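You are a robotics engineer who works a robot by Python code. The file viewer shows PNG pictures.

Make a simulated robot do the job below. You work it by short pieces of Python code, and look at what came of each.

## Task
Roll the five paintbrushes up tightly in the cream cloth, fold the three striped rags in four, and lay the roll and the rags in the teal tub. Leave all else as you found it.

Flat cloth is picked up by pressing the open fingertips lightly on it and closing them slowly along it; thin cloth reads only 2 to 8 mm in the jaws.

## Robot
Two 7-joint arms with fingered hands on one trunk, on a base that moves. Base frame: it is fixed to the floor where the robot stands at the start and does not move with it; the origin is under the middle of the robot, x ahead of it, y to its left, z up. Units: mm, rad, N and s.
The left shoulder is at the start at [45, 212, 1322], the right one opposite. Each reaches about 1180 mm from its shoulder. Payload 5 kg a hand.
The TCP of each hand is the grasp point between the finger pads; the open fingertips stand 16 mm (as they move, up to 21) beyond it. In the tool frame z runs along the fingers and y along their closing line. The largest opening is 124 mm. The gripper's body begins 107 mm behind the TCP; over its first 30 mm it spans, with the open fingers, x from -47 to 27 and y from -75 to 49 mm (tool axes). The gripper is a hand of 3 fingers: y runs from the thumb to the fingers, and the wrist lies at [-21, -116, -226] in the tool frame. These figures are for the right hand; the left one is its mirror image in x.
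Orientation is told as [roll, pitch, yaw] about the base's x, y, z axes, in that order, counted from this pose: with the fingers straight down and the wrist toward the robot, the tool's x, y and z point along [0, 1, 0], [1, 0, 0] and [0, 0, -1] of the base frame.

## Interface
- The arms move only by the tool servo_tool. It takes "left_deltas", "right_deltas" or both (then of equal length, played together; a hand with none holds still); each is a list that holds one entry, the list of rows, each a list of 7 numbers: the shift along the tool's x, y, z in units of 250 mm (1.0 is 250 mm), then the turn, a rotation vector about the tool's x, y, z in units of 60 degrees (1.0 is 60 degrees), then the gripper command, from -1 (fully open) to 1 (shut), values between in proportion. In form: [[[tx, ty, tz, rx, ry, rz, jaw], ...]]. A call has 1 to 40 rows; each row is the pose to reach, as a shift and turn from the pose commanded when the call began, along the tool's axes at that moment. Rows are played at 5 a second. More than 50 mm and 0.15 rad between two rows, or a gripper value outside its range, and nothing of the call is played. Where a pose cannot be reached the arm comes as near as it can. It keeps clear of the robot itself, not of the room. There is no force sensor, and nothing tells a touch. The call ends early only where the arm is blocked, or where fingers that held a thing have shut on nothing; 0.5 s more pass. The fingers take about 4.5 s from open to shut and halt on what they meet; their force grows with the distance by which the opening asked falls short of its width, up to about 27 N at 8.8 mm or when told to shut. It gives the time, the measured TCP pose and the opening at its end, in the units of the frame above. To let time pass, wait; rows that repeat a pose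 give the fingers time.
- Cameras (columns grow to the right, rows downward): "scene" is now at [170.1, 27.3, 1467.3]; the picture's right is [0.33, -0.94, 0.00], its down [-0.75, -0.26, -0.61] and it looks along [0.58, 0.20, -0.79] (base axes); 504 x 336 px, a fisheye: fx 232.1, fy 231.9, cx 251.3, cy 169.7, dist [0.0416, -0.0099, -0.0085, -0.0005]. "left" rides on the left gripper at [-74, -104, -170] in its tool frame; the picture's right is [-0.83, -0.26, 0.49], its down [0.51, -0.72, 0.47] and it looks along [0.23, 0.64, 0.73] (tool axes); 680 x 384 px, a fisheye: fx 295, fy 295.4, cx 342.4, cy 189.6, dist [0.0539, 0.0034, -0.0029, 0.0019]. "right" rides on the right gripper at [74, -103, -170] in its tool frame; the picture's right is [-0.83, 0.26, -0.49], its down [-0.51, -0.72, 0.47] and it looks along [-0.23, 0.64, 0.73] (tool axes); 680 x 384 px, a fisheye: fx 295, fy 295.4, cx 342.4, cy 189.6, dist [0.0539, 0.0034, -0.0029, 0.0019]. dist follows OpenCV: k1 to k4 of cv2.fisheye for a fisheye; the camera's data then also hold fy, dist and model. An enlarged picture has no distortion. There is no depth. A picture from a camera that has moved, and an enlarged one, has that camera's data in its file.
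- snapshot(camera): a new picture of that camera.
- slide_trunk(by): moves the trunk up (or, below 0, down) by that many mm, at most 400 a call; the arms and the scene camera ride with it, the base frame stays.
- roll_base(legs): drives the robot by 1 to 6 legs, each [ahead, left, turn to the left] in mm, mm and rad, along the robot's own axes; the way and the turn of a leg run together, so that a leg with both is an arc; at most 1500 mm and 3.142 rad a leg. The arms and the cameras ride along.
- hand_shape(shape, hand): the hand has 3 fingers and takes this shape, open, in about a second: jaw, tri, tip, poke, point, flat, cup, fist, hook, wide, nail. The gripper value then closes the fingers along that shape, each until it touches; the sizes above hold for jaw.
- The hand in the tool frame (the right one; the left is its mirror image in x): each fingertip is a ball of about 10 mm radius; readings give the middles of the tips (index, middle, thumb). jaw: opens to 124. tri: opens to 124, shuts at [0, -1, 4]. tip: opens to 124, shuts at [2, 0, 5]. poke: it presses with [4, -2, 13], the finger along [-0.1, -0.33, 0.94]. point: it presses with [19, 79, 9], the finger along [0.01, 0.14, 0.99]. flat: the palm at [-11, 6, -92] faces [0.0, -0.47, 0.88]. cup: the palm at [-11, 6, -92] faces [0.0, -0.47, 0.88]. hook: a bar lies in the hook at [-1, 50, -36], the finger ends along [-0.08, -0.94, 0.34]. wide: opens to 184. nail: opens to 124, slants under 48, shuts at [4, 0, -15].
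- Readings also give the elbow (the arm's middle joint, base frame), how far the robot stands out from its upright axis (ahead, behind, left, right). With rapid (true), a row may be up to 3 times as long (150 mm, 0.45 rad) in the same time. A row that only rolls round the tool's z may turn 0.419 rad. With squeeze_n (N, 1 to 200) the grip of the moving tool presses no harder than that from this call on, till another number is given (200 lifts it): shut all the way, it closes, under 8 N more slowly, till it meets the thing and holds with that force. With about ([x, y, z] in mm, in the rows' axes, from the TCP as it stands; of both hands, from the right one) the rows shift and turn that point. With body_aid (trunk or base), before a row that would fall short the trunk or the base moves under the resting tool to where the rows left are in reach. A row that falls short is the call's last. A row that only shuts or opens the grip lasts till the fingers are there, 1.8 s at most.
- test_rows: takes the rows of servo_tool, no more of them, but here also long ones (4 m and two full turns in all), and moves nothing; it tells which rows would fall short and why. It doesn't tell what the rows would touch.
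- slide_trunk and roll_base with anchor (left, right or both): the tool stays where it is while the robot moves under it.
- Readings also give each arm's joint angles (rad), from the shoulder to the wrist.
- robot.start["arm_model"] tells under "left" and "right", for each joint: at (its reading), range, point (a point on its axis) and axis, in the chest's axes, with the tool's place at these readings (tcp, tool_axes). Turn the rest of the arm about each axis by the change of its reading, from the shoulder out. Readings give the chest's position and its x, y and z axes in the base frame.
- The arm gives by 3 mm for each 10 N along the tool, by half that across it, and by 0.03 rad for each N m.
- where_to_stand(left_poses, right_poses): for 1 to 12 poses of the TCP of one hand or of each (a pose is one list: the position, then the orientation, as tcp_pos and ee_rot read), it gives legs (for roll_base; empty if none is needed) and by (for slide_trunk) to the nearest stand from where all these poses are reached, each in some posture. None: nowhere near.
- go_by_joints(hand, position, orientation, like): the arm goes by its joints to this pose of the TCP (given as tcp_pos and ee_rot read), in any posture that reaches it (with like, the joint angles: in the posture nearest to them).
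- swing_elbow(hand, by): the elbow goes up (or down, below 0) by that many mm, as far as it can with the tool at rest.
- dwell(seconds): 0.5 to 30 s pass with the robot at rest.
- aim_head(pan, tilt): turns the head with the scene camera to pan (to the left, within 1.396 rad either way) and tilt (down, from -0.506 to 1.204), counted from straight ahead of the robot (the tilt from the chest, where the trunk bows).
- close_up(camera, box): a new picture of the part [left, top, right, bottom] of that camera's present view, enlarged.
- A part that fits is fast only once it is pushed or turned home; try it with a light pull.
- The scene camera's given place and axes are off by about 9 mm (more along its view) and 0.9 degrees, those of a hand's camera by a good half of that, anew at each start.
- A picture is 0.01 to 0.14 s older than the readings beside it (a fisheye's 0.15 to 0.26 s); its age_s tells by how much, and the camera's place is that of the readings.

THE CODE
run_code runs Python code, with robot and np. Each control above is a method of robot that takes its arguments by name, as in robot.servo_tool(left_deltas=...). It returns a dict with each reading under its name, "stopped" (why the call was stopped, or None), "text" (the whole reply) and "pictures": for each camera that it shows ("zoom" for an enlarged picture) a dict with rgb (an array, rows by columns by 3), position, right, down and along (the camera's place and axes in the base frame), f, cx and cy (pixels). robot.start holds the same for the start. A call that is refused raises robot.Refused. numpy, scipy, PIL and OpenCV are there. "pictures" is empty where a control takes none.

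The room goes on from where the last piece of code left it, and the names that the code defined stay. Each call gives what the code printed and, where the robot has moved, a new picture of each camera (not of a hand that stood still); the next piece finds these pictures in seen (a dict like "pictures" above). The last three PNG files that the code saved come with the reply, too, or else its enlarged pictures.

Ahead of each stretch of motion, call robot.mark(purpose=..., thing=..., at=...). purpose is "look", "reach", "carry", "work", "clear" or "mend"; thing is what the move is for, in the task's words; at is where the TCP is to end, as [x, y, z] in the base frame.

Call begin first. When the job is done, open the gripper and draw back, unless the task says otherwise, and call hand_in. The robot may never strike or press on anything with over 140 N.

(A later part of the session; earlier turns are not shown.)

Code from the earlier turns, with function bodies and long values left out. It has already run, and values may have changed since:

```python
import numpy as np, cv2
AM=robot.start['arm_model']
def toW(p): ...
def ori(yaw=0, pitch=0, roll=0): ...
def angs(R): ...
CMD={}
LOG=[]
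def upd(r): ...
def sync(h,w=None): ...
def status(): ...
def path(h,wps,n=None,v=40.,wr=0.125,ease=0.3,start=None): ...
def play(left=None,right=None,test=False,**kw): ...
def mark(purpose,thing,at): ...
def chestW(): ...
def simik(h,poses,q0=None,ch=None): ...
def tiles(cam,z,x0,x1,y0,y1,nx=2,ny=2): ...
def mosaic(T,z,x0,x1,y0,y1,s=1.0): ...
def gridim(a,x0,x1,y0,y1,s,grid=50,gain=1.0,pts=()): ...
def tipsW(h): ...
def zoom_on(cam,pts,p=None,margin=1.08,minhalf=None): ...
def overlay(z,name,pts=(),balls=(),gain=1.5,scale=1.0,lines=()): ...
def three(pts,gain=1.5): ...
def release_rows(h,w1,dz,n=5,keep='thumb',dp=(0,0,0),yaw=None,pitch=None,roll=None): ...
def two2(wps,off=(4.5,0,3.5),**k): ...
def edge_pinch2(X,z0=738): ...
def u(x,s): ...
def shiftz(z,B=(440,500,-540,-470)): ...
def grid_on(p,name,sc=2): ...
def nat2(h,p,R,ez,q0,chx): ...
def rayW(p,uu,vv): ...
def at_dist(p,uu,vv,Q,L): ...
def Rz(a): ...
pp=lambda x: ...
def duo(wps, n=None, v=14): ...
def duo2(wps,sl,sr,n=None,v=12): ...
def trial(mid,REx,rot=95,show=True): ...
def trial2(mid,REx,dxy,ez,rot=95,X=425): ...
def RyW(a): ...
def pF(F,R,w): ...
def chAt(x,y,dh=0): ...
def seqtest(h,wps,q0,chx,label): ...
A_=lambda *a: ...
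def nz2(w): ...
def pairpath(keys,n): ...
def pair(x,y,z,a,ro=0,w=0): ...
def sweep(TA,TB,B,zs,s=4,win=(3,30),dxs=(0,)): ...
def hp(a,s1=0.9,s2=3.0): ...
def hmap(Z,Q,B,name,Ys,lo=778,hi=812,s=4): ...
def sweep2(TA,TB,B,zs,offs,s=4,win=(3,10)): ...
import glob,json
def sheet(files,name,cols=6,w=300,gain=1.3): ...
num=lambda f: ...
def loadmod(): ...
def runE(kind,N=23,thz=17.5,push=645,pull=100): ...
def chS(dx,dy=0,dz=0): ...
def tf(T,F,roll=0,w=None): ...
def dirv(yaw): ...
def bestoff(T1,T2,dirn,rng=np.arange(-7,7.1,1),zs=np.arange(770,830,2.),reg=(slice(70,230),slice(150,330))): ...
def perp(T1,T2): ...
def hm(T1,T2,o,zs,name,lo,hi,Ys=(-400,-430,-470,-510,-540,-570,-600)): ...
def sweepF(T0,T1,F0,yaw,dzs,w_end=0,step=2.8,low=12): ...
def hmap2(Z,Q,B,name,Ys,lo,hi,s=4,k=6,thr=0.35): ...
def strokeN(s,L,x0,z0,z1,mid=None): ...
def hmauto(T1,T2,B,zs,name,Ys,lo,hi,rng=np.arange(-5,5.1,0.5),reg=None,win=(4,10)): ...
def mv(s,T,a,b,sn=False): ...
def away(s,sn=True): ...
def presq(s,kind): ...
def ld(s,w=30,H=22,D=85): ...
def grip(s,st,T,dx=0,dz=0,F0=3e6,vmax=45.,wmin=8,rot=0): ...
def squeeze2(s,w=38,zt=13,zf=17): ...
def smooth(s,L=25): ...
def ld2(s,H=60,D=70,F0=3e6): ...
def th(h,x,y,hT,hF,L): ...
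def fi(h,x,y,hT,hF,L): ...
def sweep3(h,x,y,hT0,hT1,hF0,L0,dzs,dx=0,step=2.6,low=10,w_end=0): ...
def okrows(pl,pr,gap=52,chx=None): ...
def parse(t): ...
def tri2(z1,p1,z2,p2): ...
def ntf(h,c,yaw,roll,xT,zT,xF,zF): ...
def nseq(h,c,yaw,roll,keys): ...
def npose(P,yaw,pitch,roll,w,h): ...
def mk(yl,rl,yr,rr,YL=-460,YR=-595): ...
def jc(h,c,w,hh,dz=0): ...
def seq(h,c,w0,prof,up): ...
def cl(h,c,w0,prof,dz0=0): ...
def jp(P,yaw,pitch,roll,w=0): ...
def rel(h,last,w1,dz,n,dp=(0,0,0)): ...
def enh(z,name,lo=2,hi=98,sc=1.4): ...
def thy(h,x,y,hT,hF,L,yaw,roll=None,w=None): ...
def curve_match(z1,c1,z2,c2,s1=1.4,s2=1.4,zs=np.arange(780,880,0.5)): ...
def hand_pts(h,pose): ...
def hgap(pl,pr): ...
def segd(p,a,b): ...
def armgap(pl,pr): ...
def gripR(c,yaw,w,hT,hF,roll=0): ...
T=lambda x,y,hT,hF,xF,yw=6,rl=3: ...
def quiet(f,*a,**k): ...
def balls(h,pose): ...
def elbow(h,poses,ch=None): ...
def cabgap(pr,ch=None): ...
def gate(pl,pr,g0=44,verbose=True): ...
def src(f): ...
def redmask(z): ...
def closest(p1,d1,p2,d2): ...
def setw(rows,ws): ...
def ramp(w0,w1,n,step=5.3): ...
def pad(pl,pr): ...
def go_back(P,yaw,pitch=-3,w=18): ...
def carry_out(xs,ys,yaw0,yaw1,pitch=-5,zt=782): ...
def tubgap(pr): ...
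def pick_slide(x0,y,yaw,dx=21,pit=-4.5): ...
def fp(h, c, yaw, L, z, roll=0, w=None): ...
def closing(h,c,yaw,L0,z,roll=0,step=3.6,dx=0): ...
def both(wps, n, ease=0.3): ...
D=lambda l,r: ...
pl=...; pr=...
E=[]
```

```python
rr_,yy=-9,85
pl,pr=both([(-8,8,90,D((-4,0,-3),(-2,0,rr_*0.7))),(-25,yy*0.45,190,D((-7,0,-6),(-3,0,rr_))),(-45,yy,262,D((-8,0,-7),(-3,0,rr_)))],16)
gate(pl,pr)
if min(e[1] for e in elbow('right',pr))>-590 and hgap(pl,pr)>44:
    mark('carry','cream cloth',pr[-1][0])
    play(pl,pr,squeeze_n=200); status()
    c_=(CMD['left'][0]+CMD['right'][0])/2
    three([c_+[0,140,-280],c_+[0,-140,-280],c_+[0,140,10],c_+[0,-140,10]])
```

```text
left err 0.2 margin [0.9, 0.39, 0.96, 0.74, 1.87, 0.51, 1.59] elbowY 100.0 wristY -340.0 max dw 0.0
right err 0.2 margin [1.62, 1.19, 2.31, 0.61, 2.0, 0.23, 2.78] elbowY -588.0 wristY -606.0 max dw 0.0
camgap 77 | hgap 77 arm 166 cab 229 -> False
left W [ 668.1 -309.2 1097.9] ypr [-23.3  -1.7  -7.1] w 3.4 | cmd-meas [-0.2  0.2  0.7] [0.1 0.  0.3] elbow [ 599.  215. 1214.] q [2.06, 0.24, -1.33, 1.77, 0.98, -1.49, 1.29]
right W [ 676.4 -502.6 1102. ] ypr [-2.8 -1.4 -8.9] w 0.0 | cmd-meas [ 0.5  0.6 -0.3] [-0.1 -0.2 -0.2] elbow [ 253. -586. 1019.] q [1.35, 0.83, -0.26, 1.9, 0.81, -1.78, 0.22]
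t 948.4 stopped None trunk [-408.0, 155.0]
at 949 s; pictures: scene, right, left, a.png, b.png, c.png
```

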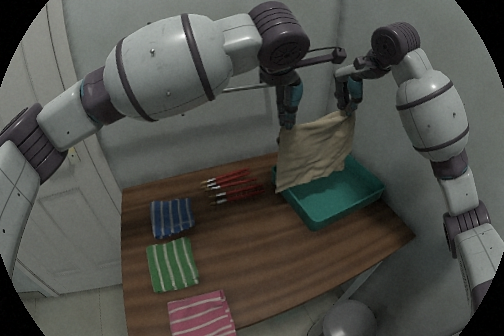

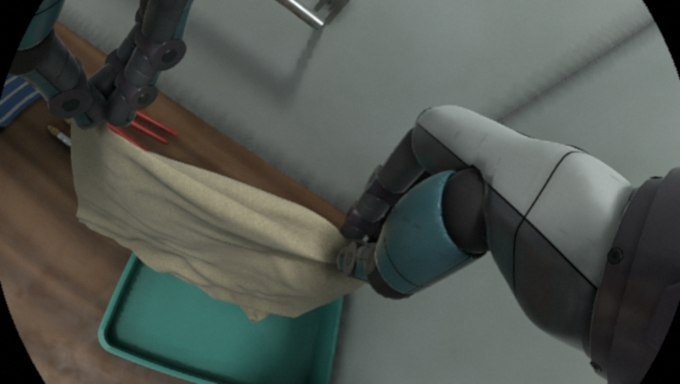

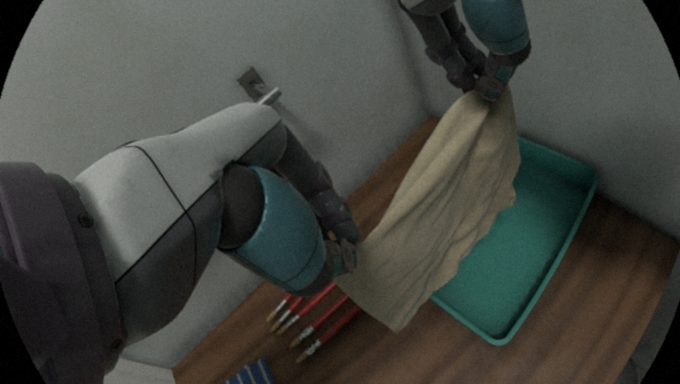

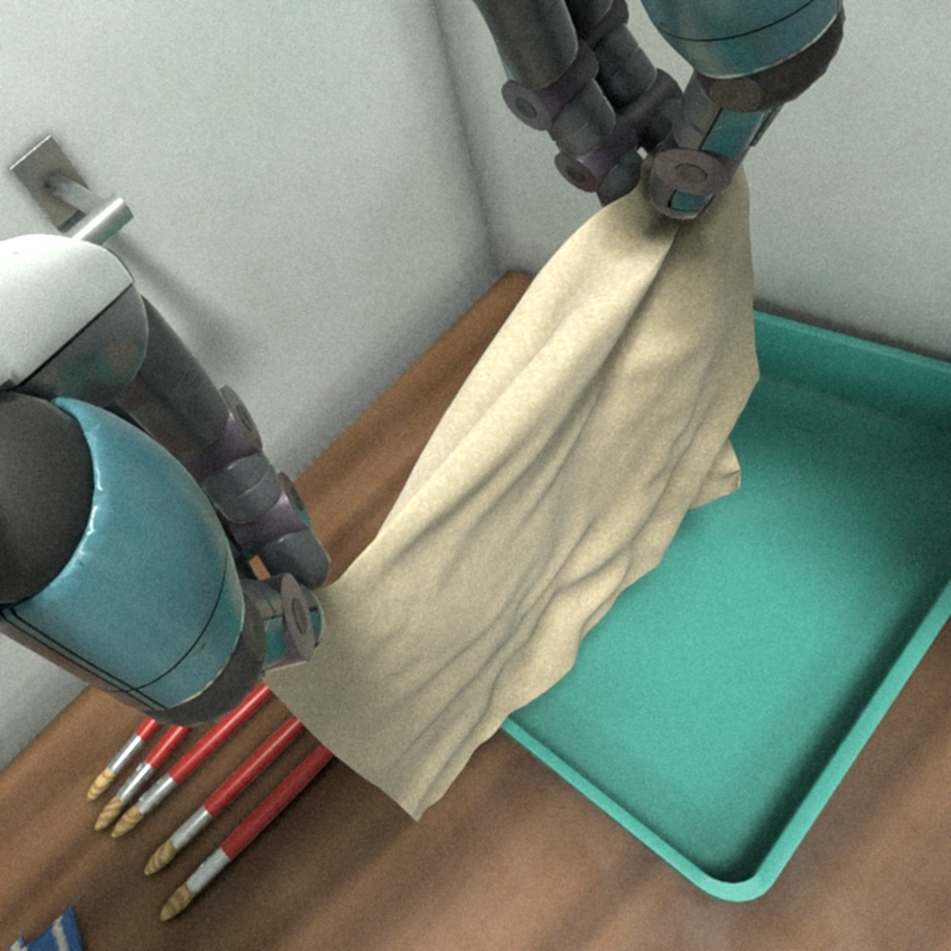

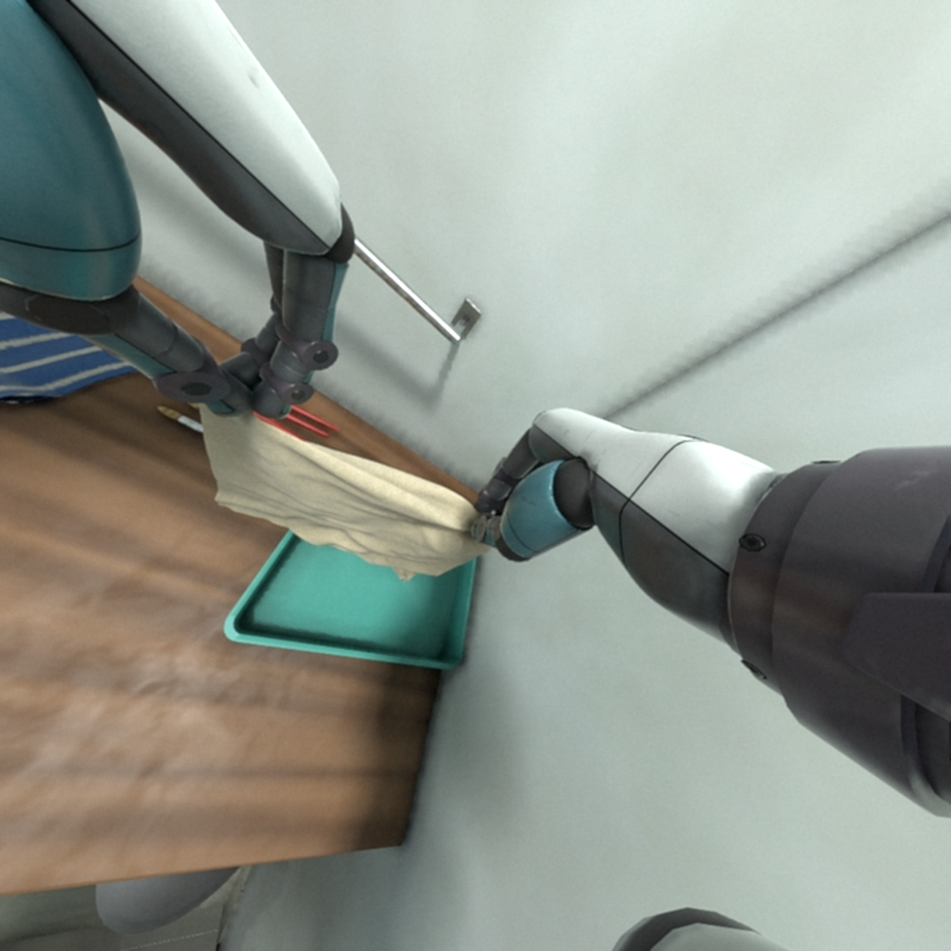

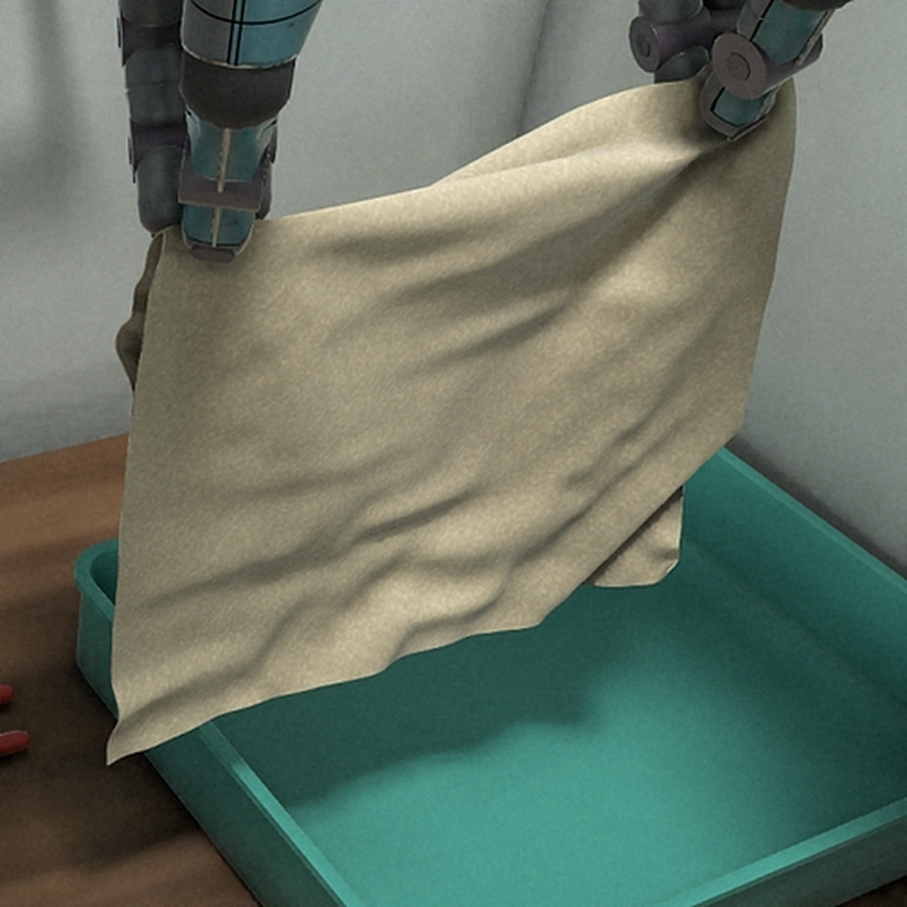

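```python
def lay_path(x0=445,x1=703):
    yL,yR=-103,-296
    def P(x,z,pit,y0=0,lr=(-12,-3),rr=(4,-3)):
        return ((np.array([x,yL+y0,z-2.]),ori(lr[0],pit,lr[1]),0),(np.array([x,yR+y0,z]),ori(rr[0],pit,rr[1]),0))
    W_=[P(590,1098,-8,-105,(-18,-5),(2,-6)),P(490,1075,-16,-15),P(x0,1035,-18),P(x0+22,995,-16),P(x0+90,935,-11),P(x0+170,868,-6),P(x1-15,822,-3),P(x1,812,-2)]
    pl=path('left',[w[0] for w in W_],n=34,ease=0.15); pr=path('right',[w[1] for w in W_],n=34,ease=0.15)
    return pl,pr
pl,pr=lay_path()
gate(pl,pr); print(tubgap(pr))
print([e.tolist() for e in elbow('right',pr)][::3]); print([e.tolist() for e in elbow('left',pl)][::3])
c_,C_=chestW(); ch=(c_+np.array([0,0,100]),C_)
print([e.tolist() for e in elbow('right',pr,ch)][::3]); okrows(pl,pr,gap=47,chx=ch)
```

```text
left err 36.8 margin [0.8, 0.65, 0.71, 0.0, 1.88, 0.0, 0.96] elbowY 219.0 wristY -212.0 max dw 0.0
right err 74.9 margin [1.63, 0.93, 2.17, 0.02, 1.84, 0.21, 2.49] elbowY -586.0 wristY -478.0 max dw 0.0
camgap 78 | hgap 78 arm 175 cab 134 -> False
85
[[250.0, -585.0, 1017.0], [232.0, -586.0, 1001.0], [210.0, -585.0, 982.0], [189.0, -579.0, 960.0], [182.0, -571.0, 945.0], [143.0, -565.0, 920.0], [106.0, -542.0, 884.0], [104.0, -522.0, 864.0], [115.0, -505.0, 852.0], [147.0, -488.0, 845.0], [184.0, -469.0, 843.0], [207.0, -458.0, 844.0]]
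[[599.0, 219.0, 1215.0], [597.0, 254.0, 1215.0], [593.0, 289.0, 1217.0], [589.0, 312.0, 1219.0], [590.0, 311.0, 1216.0], [596.0, 250.0, 1255.0], [594.0, 285.0, 1221.0], [581.0, 348.0, 1201.0], [572.0, 372.0, 1186.0], [568.0, 383.0, 1173.0], [567.0, 383.0, 1164.0], [568.0, 379.0, 1158.0]]
[[202.0, -582.0, 1071.0], [177.0, -582.0, 1058.0], [144.0, -581.0, 1042.0], [108.0, -574.0, 1022.0], [81.0, -565.0, 1006.0], [10.0, -549.0, 989.0], [-13.0, -515.0, 958.0], [9.0, -492.0, 936.0], [52.0, -478.0, 924.0], [96.0, -461.0, 915.0], [143.0, -442.0, 912.0], [170.0, -431.0, 913.0]]
left err 30.3 margin [0.95, 0.66, 0.54, 0.0, 2.01, 0.02, 0.9] elbowY 227.0 wristY -211.0 max dw 0.0
right err 67.5 margin [1.54, 0.88, 2.17, 0.03, 2.06, 0.39, 2.53] elbowY -582.0 wristY -477.0 max dw 0.0
camgap 78
at 949 s; pictures: none, as the robot has not moved
```

```python
def lay_path(x0,x1,pit,lr=(-12,-3),rr=(4,-3),ztop=1030):
    yL,yR=-103,-296
    def P(x,z,pit,y0=0,lr=lr,rr=rr):
        return ((np.array([x,yL+y0,z-2.]),ori(lr[0],pit,lr[1]),0),(np.array([x,yR+y0,z]),ori(rr[0],pit,rr[1]),0))
    W_=[P(600,1090,pit*0.3,-110,((lr[0]-23)/2,-5),(rr[0]/2,-6)),P(x0+35,1058,pit,-15),P(x0,ztop,pit),P(x0+20,ztop-38,pit),P(x0+(x1-x0)*0.36,930,pit*0.7),P(x0+(x1-x0)*0.68,865,pit*0.3),P(x1-15,822,-1),P(x1,812,-2)]
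    pl=path('left',[w[0] for w in W_],n=34,ease=0.15); pr=path('right',[w[1] for w in W_],n=34,ease=0.15)
    return pl,pr
for dz in (0,100,150):
    ch=(c_+np.array([0,0,dz]),C_)
    for x0 in (465,490):
        for pit in (-5,5,15):
            pl,pr=lay_path(x0,715,pit,lr=(-5,0),rr=(0,0))
            ol=simik('left',pl,ch=ch); orr=simik('right',pr,ch=ch)
            print(dz,x0,pit,'errL',round(max(o[2] for o in ol),1),'errR',round(max(o[2] for o in orr),1),'q4',round(max(o[0][3] for o in ol),2),round(max(o[0][3] for o in orr),2),'q6',round(min(o[0][5] for o in ol),2),round(min(o[0][5] for o in orr),2),'cab',cabgap(pr,ch),'hg',hgap(pl,pr))
print(AM['left']['range'])
```

```text
0 465 -5 errL 0.1 errR 37.9 q4 2.5 2.49 q6 -1.99 -1.94 cab 172 hg 55
0 465 5 errL 0.1 errR 13.4 q4 2.43 2.5 q6 -1.98 -2.0 cab 213 hg 53
0 465 15 errL 0.1 errR 0.1 q4 2.35 2.43 q6 -1.92 -2.0 cab 252 hg 51
0 490 -5 errL 0.2 errR 13.0 q4 2.46 2.51 q6 -2.0 -1.92 cab 188 hg 55
0 490 5 errL 0.1 errR 0.3 q4 2.39 2.47 q6 -1.94 -2.01 cab 226 hg 53
0 490 15 errL 0.1 errR 0.3 q4 2.3 2.37 q6 -1.9 -2.01 cab 257 hg 51
100 465 -5 errL 0.1 errR 34.3 q4 2.48 2.48 q6 -2.0 -1.71 cab 140 hg 55
100 465 5 errL 0.2 errR 10.4 q4 2.43 2.49 q6 -1.93 -1.86 cab 180 hg 53
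100 465 15 errL 0.1 errR 0.1 q4 2.35 2.43 q6 -1.85 -1.99 cab 216 hg 51
100 490 -5 errL 0.3 errR 10.2 q4 2.45 2.51 q6 -1.97 -1.71 cab 155 hg 55
100 490 5 errL 0.2 errR 0.3 q4 2.39 2.47 q6 -1.88 -1.85 cab 194 hg 53
100 490 15 errL 0.2 errR 0.3 q4 2.31 2.37 q6 -1.82 -2.0 cab 222 hg 51
150 465 -5 errL 0.3 errR 21.6 q4 2.46 2.5 q6 -1.99 -1.61 cab 160 hg 55
150 465 5 errL 0.2 errR 0.2 q4 2.41 2.5 q6 -1.89 -1.75 cab 190 hg 53
150 465 15 errL 0.1 errR 0.3 q4 2.34 2.42 q6 -1.81 -1.91 cab 217 hg 51
150 490 -5 errL 0.3 errR 9.3 q4 2.42 2.51 q6 -1.93 -1.61 cab 169 hg 55
150 490 5 errL 0.3 errR 0.3 q4 2.37 2.45 q6 -1.84 -1.75 cab 200 hg 53
150 490 15 errL 0.2 errR 0.3 q4 2.29 2.36 q6 -1.78 -1.91 cab 226 hg 51
[[-1.15192, 2.96706], [-0.40143, 2.56563], [-2.56563, 2.56563], [0.03491, 2.51327], [-2.86234, 2.86234], [-2.00713, 2.00713], [-3.00197, 3.00197]]
at 949 s; pictures: none, as the robot has not moved
```

```python
mark('carry','cream cloth',CMD['right'][0])
r=robot.slide_trunk(by=120,anchor='both'); upd(r); sync('left',0); sync('right',0); status()
print(np.round(chestW()[0]))
for x0,pit in ((460,12),(465,12),(470,12),(470,15)):
    pl,pr=lay_path(x0,712,pit,lr=(-10,-1),rr=(2,0))
    print(x0,pit); gate(pl,pr); print(tubgap(pr))
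```

```text
left W [ 668.3 -309.1 1097.1] ypr [-23.3  -1.6  -7.1] w 3.4 | cmd-meas [0. 0. 0.] [0. 0. 0.] elbow [ 553.  226. 1304.] q [1.74, 0.25, -1.53, 1.68, 0.88, -1.27, 1.32]
right W [ 677.1 -502.1 1100.1] ypr [-2.8 -1.7 -9. ] w 0.0 | cmd-meas [0. 0. 0.] [0. 0. 0.] elbow [ 179. -567. 1106.] q [0.94, 0.82, -0.33, 1.81, 0.72, -1.51, 0.21]
t 951.7 stopped None trunk [-528.0, 35.0]
[  20.   21. 1350.]
460 12
left err 0.2 margin [1.23, 0.66, 0.79, 0.21, 1.84, 0.35, 1.24] elbowY 231.0 wristY -212.0 max dw 0.0
right err 0.3 margin [1.75, 0.93, 2.03, 0.16, 1.98, 0.17, 2.4] elbowY -567.0 wristY -478.0 max dw 0.0
camgap 63 | hgap 63 arm 169 cab 207 -> True
126
465 12
left err 0.2 margin [1.23, 0.66, 0.8, 0.22, 1.84, 0.35, 1.25] elbowY 231.0 wristY -212.0 max dw 0.0
right err 0.3 margin [1.76, 0.93, 2.03, 0.17, 1.98, 0.17, 2.41] elbowY -567.0 wristY -478.0 max dw 0.0
camgap 63 | hgap 63 arm 169 cab 209 -> True
126
470 12
left err 0.2 margin [1.23, 0.66, 0.8, 0.23, 1.84, 0.36, 1.26] elbowY 231.0 wristY -212.0 max dw 0.0
right err 0.3 margin [1.77, 0.93, 2.03, 0.18, 1.99, 0.17, 2.41] elbowY -567.0 wristY -478.0 max dw 0.0
camgap 63 | hgap 63 arm 169 cab 211 -> True
126
470 15
left err 0.2 margin [1.23, 0.66, 0.8, 0.26, 1.78, 0.37, 1.29] elbowY 230.0 wristY -212.0 max dw 0.0
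right err 0.3 margin [1.8, 0.93, 2.02, 0.21, 1.96, 0.13, 2.41] elbowY -567.0 wristY -478.0 max dw 0.0
camgap 61 | hgap 61 arm 167 cab 217 -> True
126
at 952 s; pictures: scene
```

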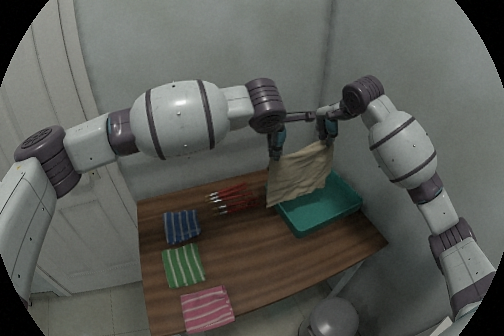

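```python
def lay_path(x0,x1,pit,lr=(-10,-1),rr=(2,0),ztop=1030):
    yL,yR=-96,-289
    def P(x,z,pit,y0=0,lr=lr,rr=rr):
        return ((np.array([x,yL+y0,z-2.]),ori(lr[0],pit,lr[1]),0),(np.array([x,yR+y0,z]),ori(rr[0],pit,rr[1]),0))
    W1=[P(590,1092,pit*0.3,-110,((lr[0]-23)/2,-5),(rr[0]/2,-6)),P(x0+30,1062,pit,-15),P(x0,ztop+5,pit)]
    W2=[P(x0+16,ztop-30,pit),P(x0+(x1-x0)*0.36,932,pit*0.7),P(x0+(x1-x0)*0.68,868,pit*0.3),P(x1-15,830,-1),P(x1,822,-2)]
    out=[]
    for i,h in enumerate(('left','right')):
        a=path(h,[w[i] for w in W1],n=17,ease=0.4); a+=path(h,[w[i] for w in W2],n=22,ease=0.3,start=a[-1]); out.append(a)
    return out
pl,pr=lay_path(458,716,12)
if gate(pl,pr):
    mark('carry','cream cloth',pr[-1][0])
    play(pl,pr,squeeze_n=200); status()
    three([(440,-50,780),(770,-50,780),(440,-340,780),(770,-340,780)])
```

```text
left err 0.3 margin [1.23, 0.66, 0.8, 0.2, 1.84, 0.34, 1.24] elbowY 231.0 wristY -212.0 max dw 0.0
right err 0.3 margin [1.75, 0.92, 2.02, 0.14, 1.98, 0.15, 2.39] elbowY -567.0 wristY -478.0 max dw 0.0
camgap 64 | hgap 63 arm 168 cab 209 -> True
left W [716.3 -95.2 822.1] ypr [-10.   -1.9  -1.1] w 3.4 | cmd-meas [-0.3 -0.8 -2.1] [ 0.1 -0.1 -0. ] elbow [ 509.  360. 1189.] q [1.48, 0.52, -1.76, 1.69, 0.49, -1.12, 1.54]
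right W [ 714.7 -289.4  823.5] ypr [ 2.1 -1.6 -0.2] w 0.0 | cmd-meas [ 1.3  0.4 -1.5] [ 0.2 -0.4 -0.1] elbow [ 180. -465.  993.] q [0.75, 0.57, -0.62, 1.66, 0.48, -1.12, 0.4]
t 960.2 stopped None trunk [-528.0, 35.0]
at 960 s; pictures: scene, right, left, a.png, b.png, c.png
```

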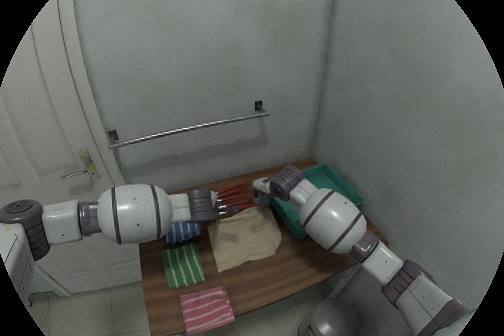

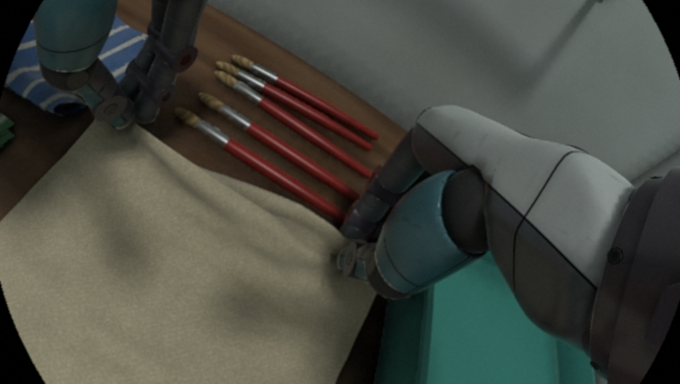

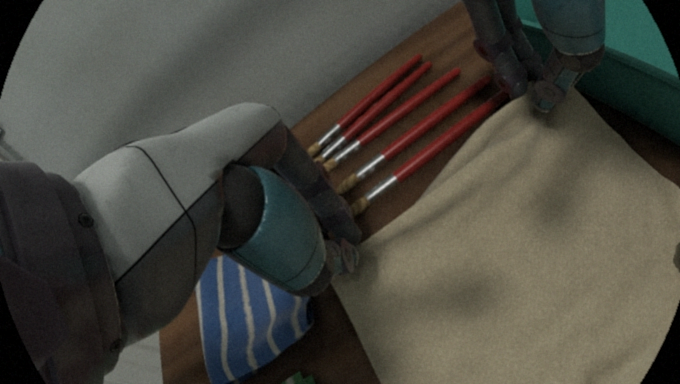

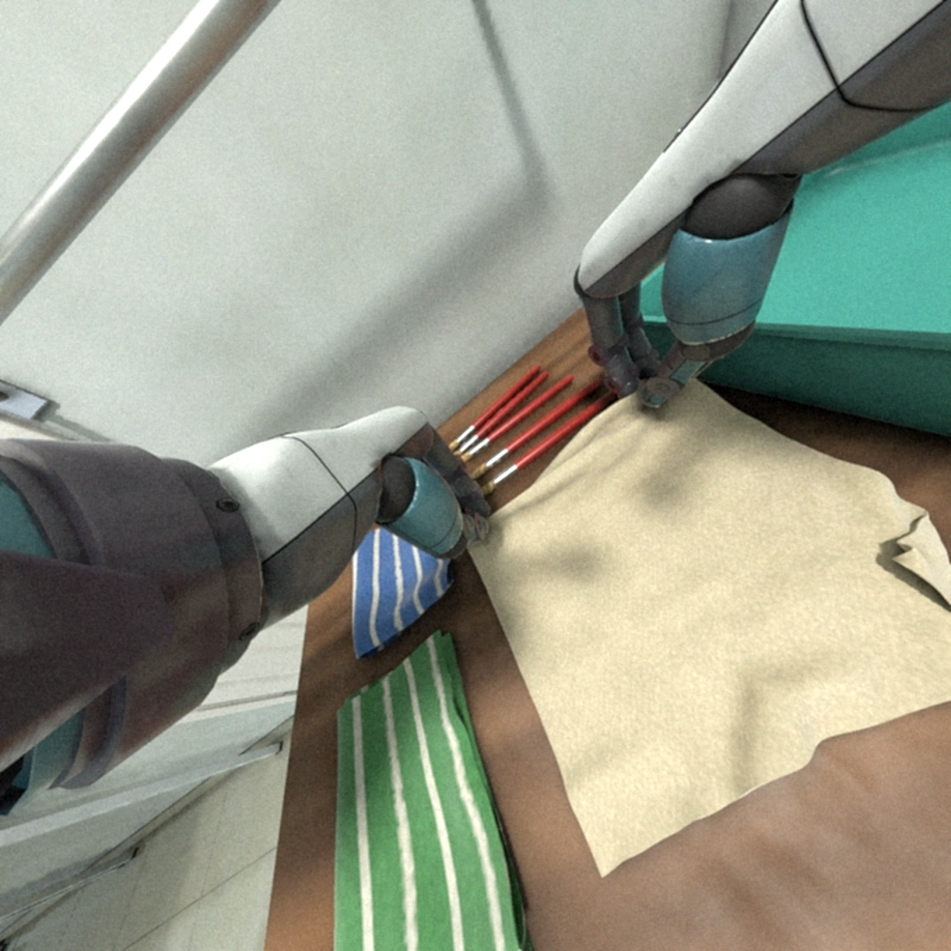

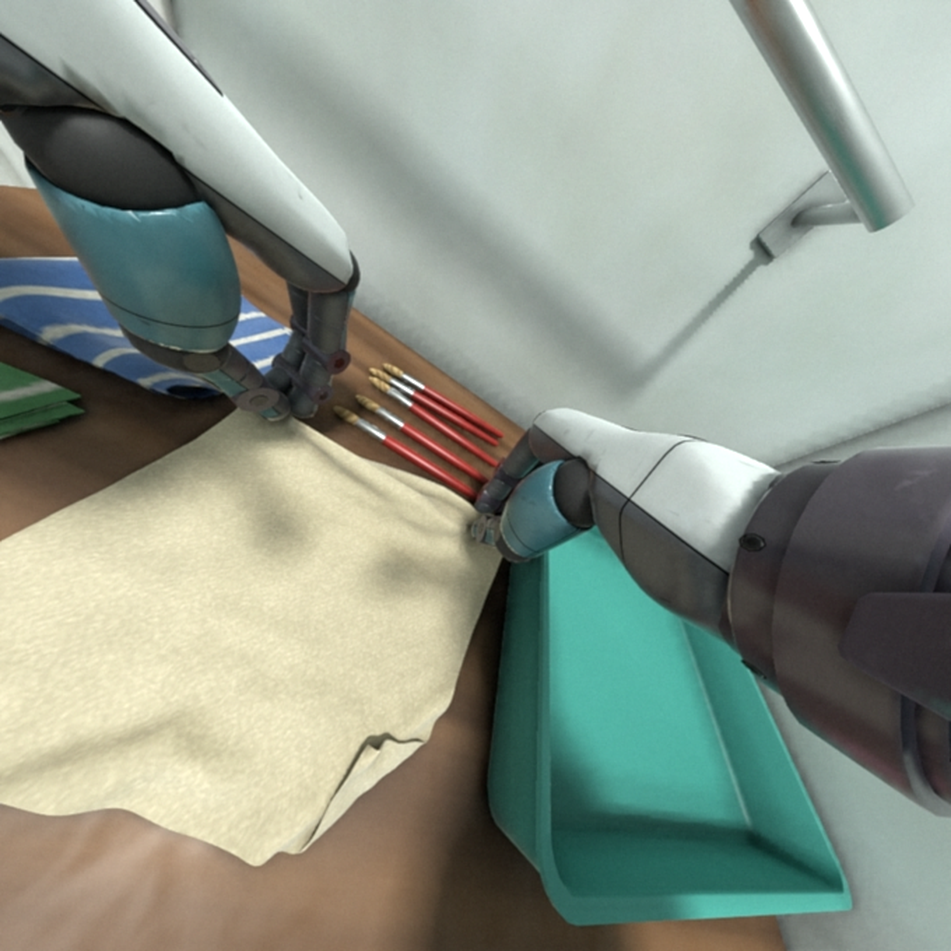

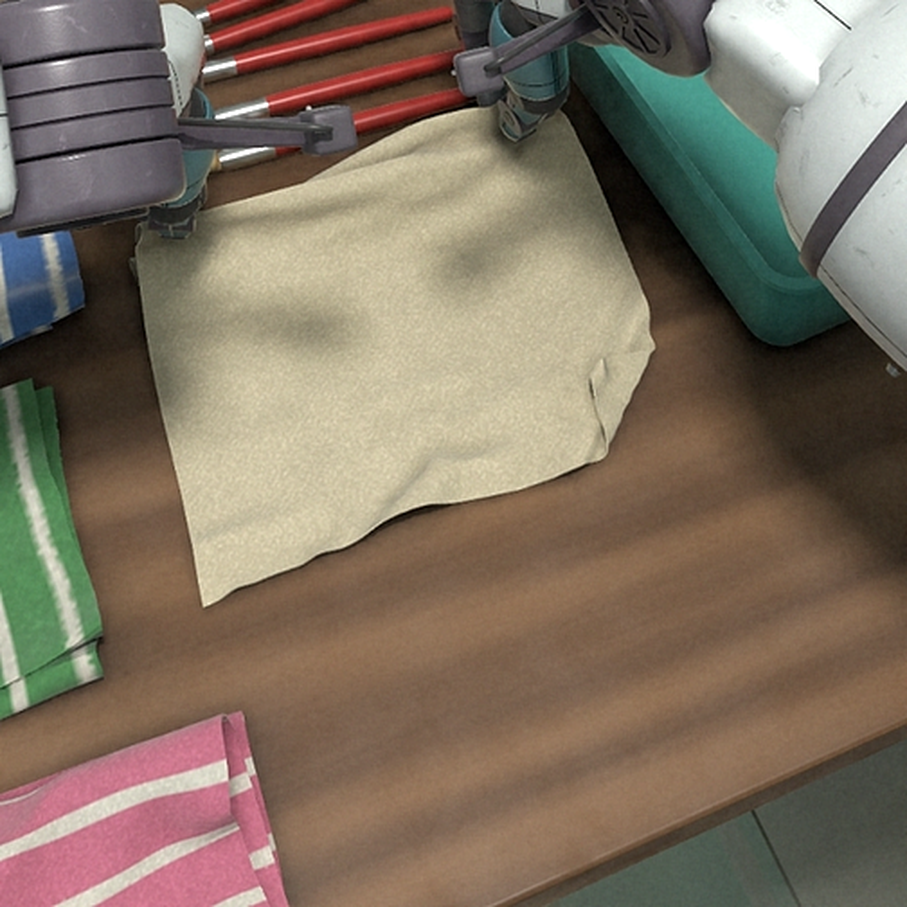

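```python
B=(440,800,-350,-40)
gridim(mosaic(tiles('scene',781,*B,3,3),781,*B,s=3),*B,3,grid=20,gain=1.4).save('c.png')
gridim(mosaic(tiles('right',782,*B,3,3),782,*B,s=3),*B,3,grid=20,gain=1.4).save('b.png')
zs=zoom_on('scene',[(690,-50,780),(760,-50,780),(690,-130,830),(760,-130,830)]); overlay(zs,'a.png',gain=1.7,scale=1.8)
```

```text
at 960 s; pictures: c.png, b.png, a.png
```

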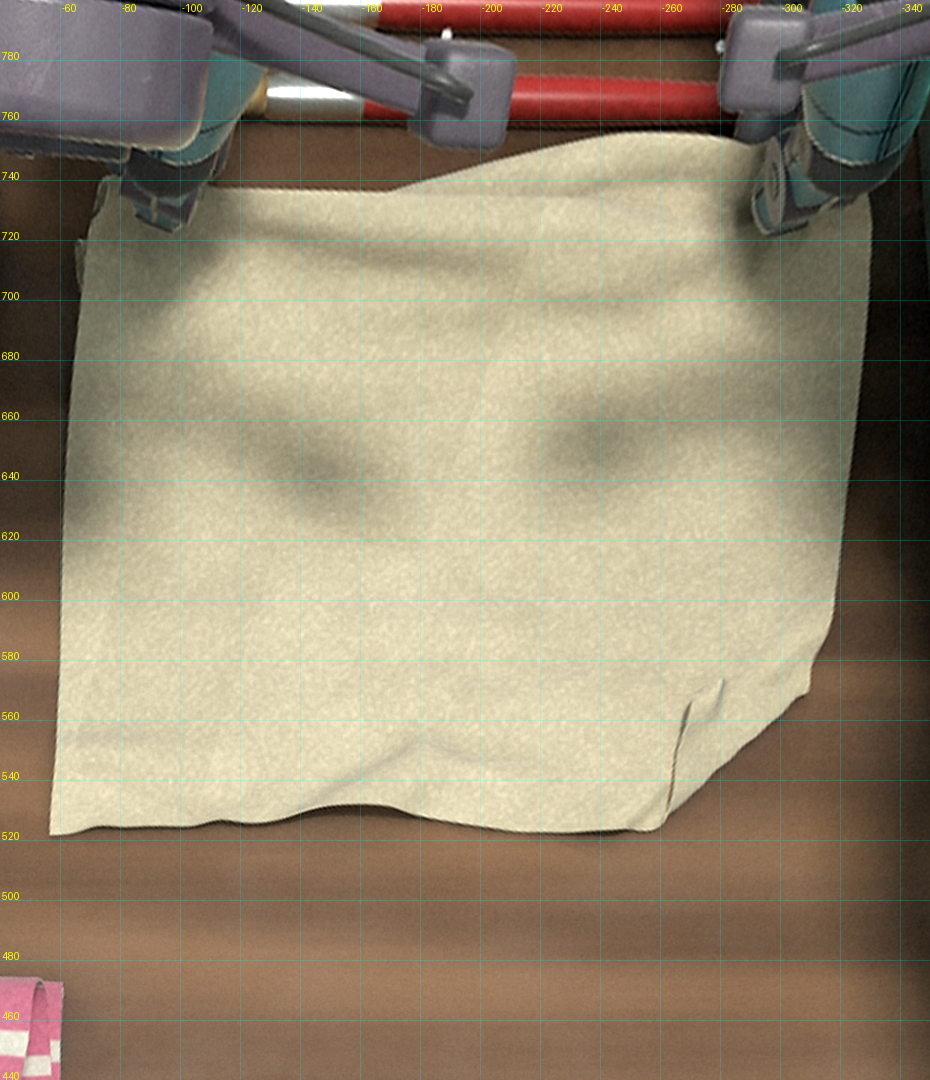

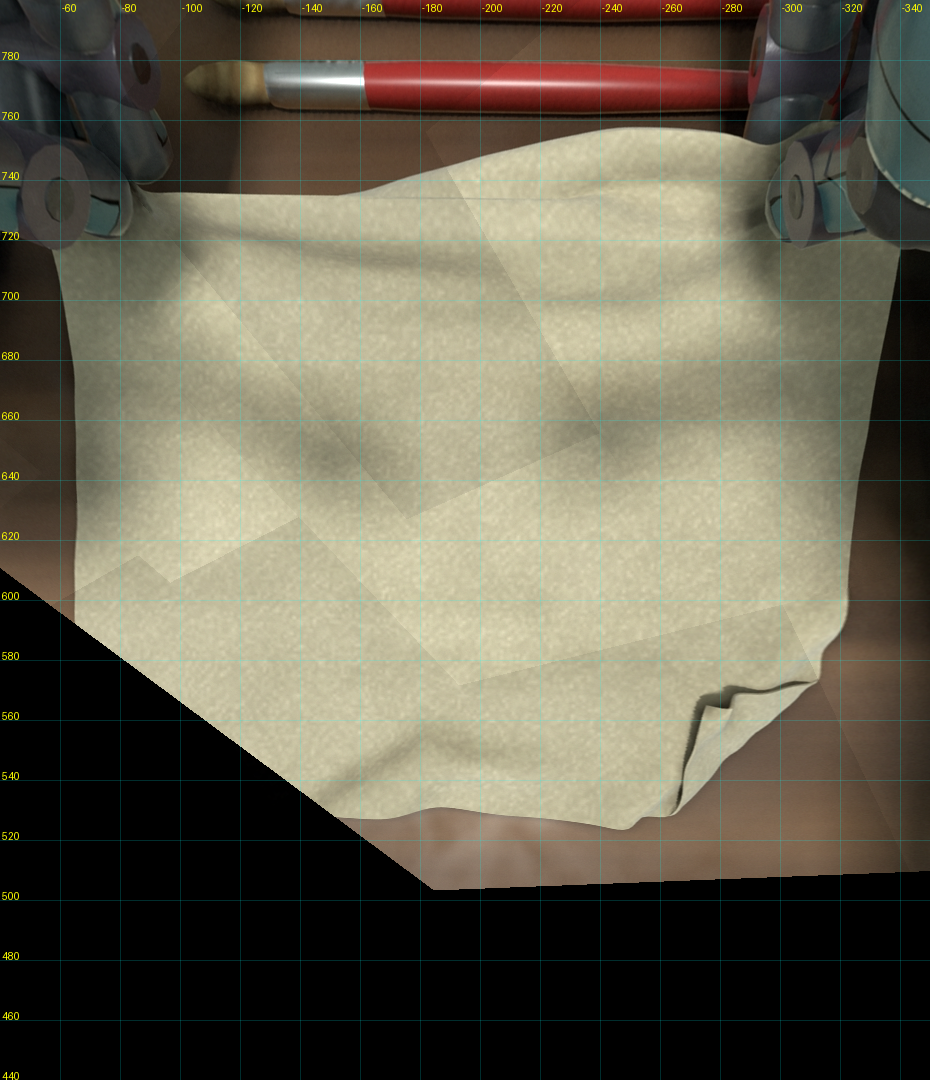

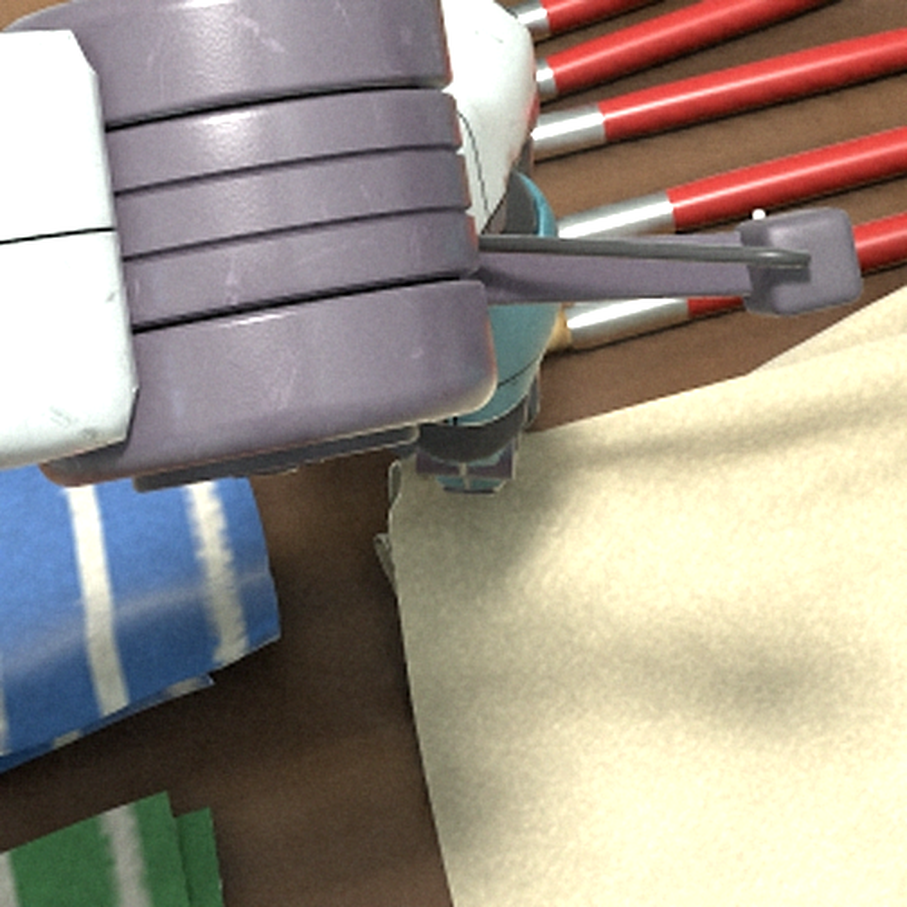

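```python
def PP(x,z,pit,yL=-96,yR=-289,lr=(-10,-1),rr=(2,0),w=0):
    return ((np.array([x,yL,z-2.]),ori(lr[0],pit,lr[1]),w),(np.array([x,yR,z]),ori(rr[0],pit,rr[1]),w))
def duo_path(W_,n,start=None,ease=0.3):
    return [path(h,[w[i] for w in W_],n=n,ease=ease,start=None if start is None else start[i][-1]) for i,h in enumerate(('left','right'))]
A_=duo_path([PP(665,875,2),PP(570,960,8),PP(490,1010,12),PP(458,1008,12)],16)
B_=duo_path([PP(468,985,12),PP(530,930,9),PP(610,875,3),PP(668,850,-2)],16,start=A_)
pl=A_[0]+B_[0]; pr=A_[1]+B_[1]
if gate(pl,pr):
    mark('mend','cream cloth',pr[-1][0])
    play(pl,pr,squeeze_n=200); status()
    B=(420,780,-350,-40)
    gridim(mosaic(tiles('scene',781,*B,3,3),781,*B,s=3),*B,3,grid=20,gain=1.4).save('c.png')
    zs=zoom_on('scene',[(630,-40,780),(710,-40,780),(630,-130,850),(710,-130,850)]); overlay(zs,'a.png',gain=1.7,scale=1.8)
    zs=zoom_on('left',[(630,-330,780),(710,-330,780),(630,-200,850),(710,-200,850)]); overlay(zs,'b.png',gain=1.5,scale=1.4)
```

```text
left err 0.2 margin [1.32, 0.92, 0.79, 0.21, 1.94, 0.37, 1.23] elbowY 361.0 wristY -59.0 max dw 0.0
right err 0.2 margin [1.76, 0.97, 1.95, 0.15, 2.02, 0.29, 2.35] elbowY -571.0 wristY -315.0 max dw 0.0
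camgap 64 | hgap 63 arm 168 cab 214 -> True
left W [667.7 -95.6 849.6] ypr [-9.9 -2.  -0.7] w 3.4 | cmd-meas [ 0.3 -0.4 -1.6] [-0.3  0.1 -0.1] elbow [ 511.  370. 1202.] q [1.51, 0.54, -1.78, 1.84, 0.48, -1.23, 1.61]
right W [ 666.8 -289.5  851.2] ypr [ 2.1 -1.8  0.1] w 0.0 | cmd-meas [ 1.2  0.5 -1.2] [-0.  -0.2 -0.1] elbow [ 144. -487.  995.] q [0.68, 0.64, -0.58, 1.83, 0.49, -1.19, 0.45]
t 967.1 stopped None trunk [-528.0, 35.0]
at 968 s; pictures: scene, right, left, c.png, a.png, b.png
```

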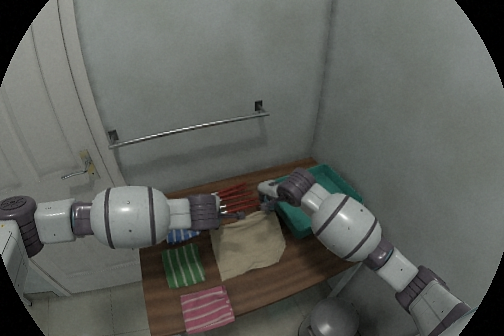

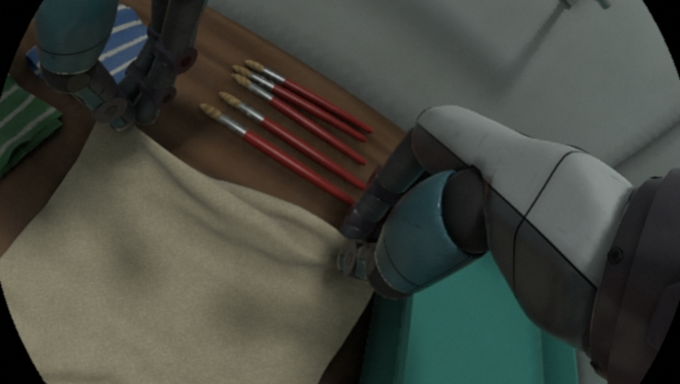

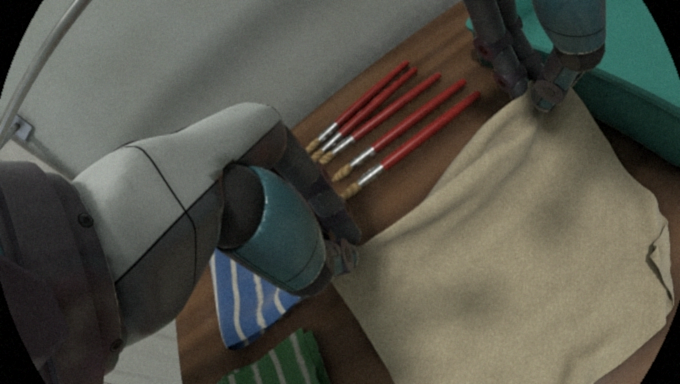

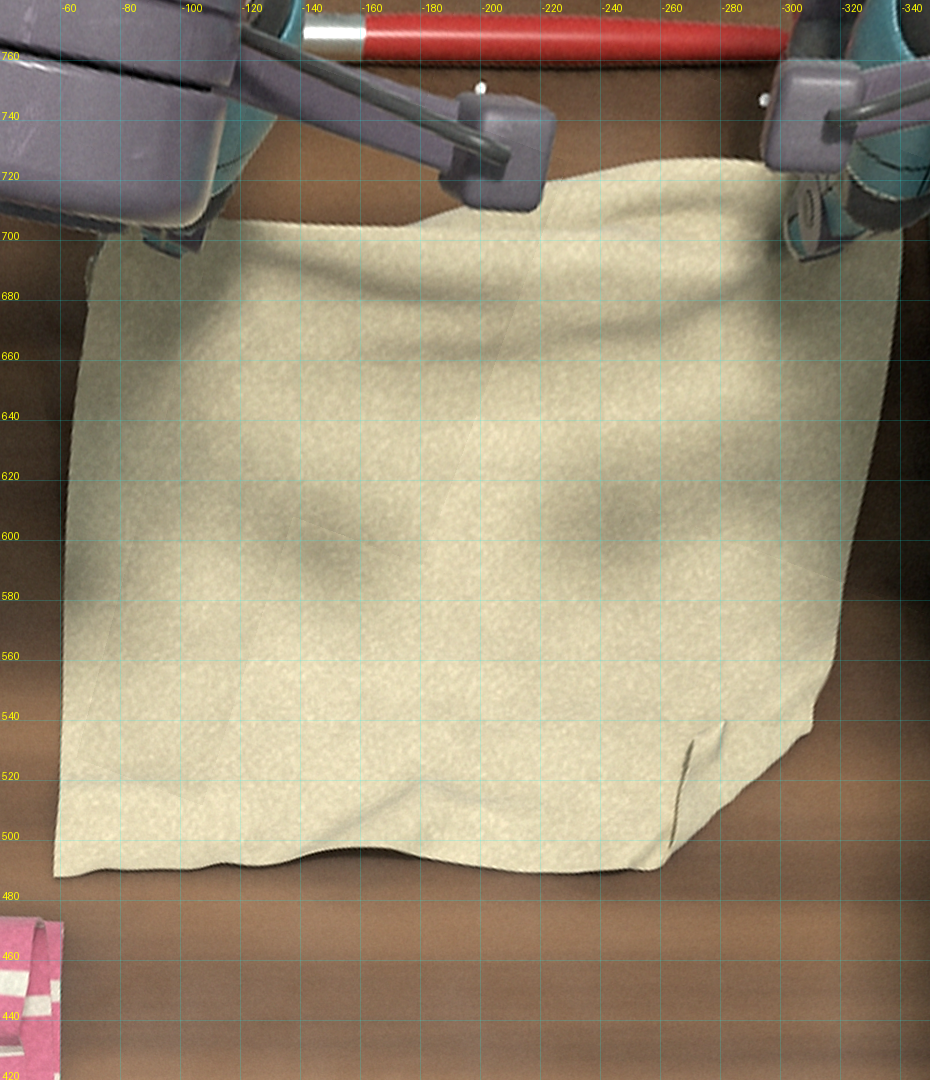

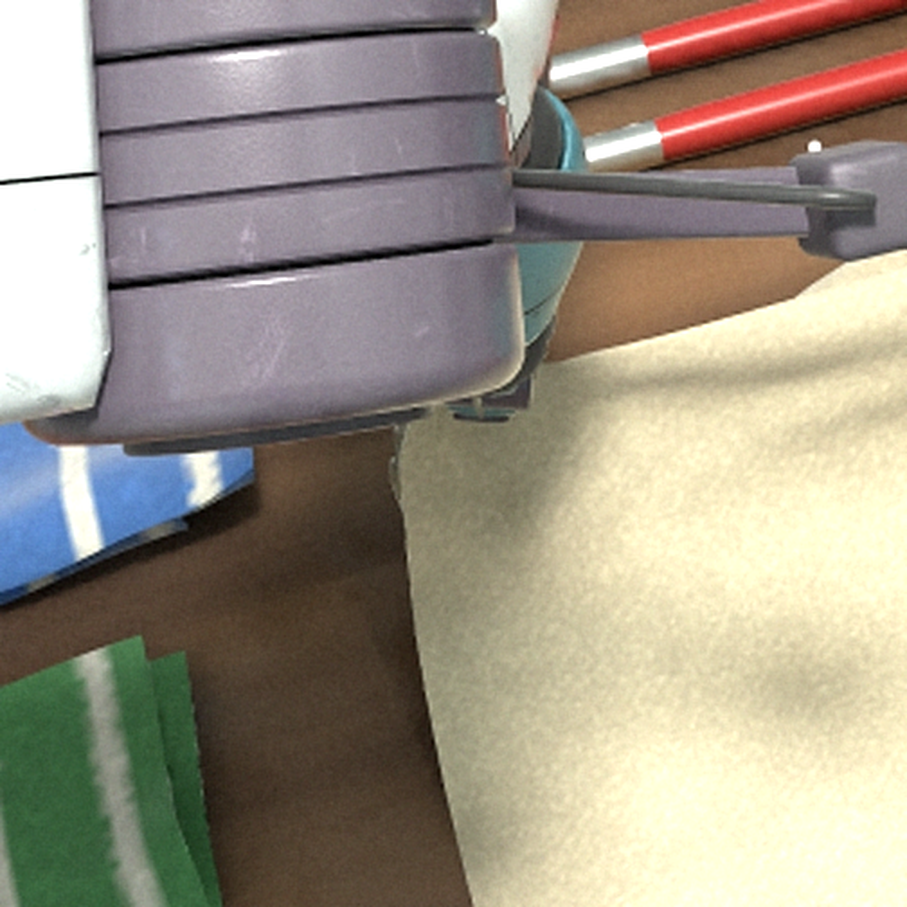

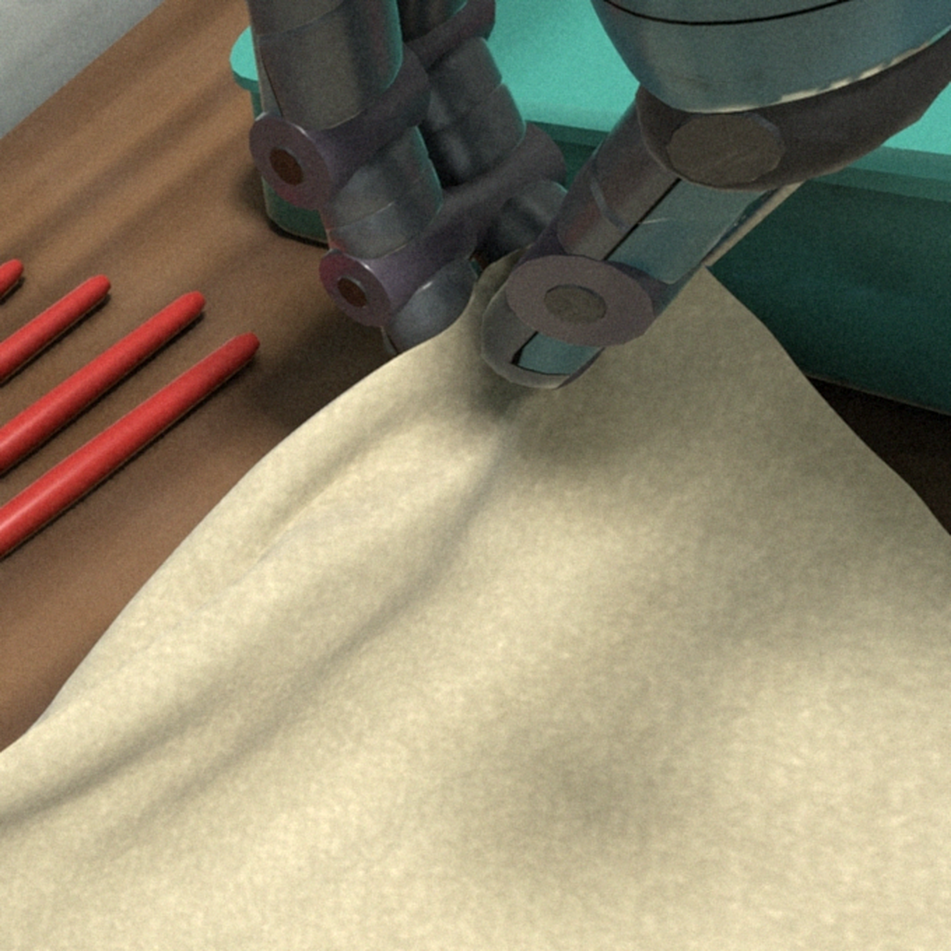

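```python
TZ={'left':779.0,'right':781.3}
def PP2(xl,xr,z,pit=-2,w=0):
    return ((np.array([xl,-96,z-2.]),ori(-10,pit,-1),w),(np.array([xr,-289,z]),ori(2,pit,0),w))
A_=duo_path([PP2(673,672,836),PP2(664,669,822),PP2(650,660,809),PP2(638,651,801)],9)
pl,pr=A_
if gate(pl,pr):
    mark('carry','cream cloth',pr[-1][0])
    play(pl,pr,squeeze_n=200)
    pl=release_rows('left',36,6,n=8,keep='thumb'); pr=release_rows('right',36,6,n=8,keep='thumb')
    mark('clear','cream cloth',pr[-1][0])
    play(pl,pr,squeeze_n=200); status(); print(np.round(tipsW('left')),np.round(tipsW('right')))
    three([(600,-50,780),(740,-50,780),(600,-330,780),(740,-330,780)])
```

```text
left err 0.1 margin [1.47, 0.93, 0.75, 0.68, 2.39, 0.78, 1.33] elbowY 367.0 wristY -50.0 max dw 0.0
right err 0.1 margin [1.76, 1.02, 1.97, 0.69, 2.38, 0.83, 2.55] elbowY -486.0 wristY -315.0 max dw 0.0
camgap 72 | hgap 72 arm 177 cab 199 -> True
left W [655.5 -98.  807.6] ypr [-9.9 -2.  -0.7] w 33.1 | cmd-meas [ 0.2 -1.1 -2. ] [-0.3  0.1 -0.1] elbow [ 505.  362. 1178.] q [1.45, 0.52, -1.8, 1.81, 0.41, -1.21, 1.65]
right W [ 667.4 -288.8  808.9] ypr [ 2.1 -1.8  0.1] w 35.1 | cmd-meas [ 1.5  0.4 -1.3] [-0.1 -0.2 -0.1] elbow [ 135. -477.  983.] q [0.65, 0.61, -0.59, 1.77, 0.45, -1.11, 0.44]
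t 972.2 stopped None trunk [-528.0, 35.0]
[[ 682. -110.  804.]
 [ 686.  -87.  804.]
 [ 627.  -93.  802.]] [[ 695. -279.  805.]
 [ 697. -303.  805.]
 [ 638. -290.  805.]]
at 972 s; pictures: scene, right, left, a.png, b.png, c.png
```

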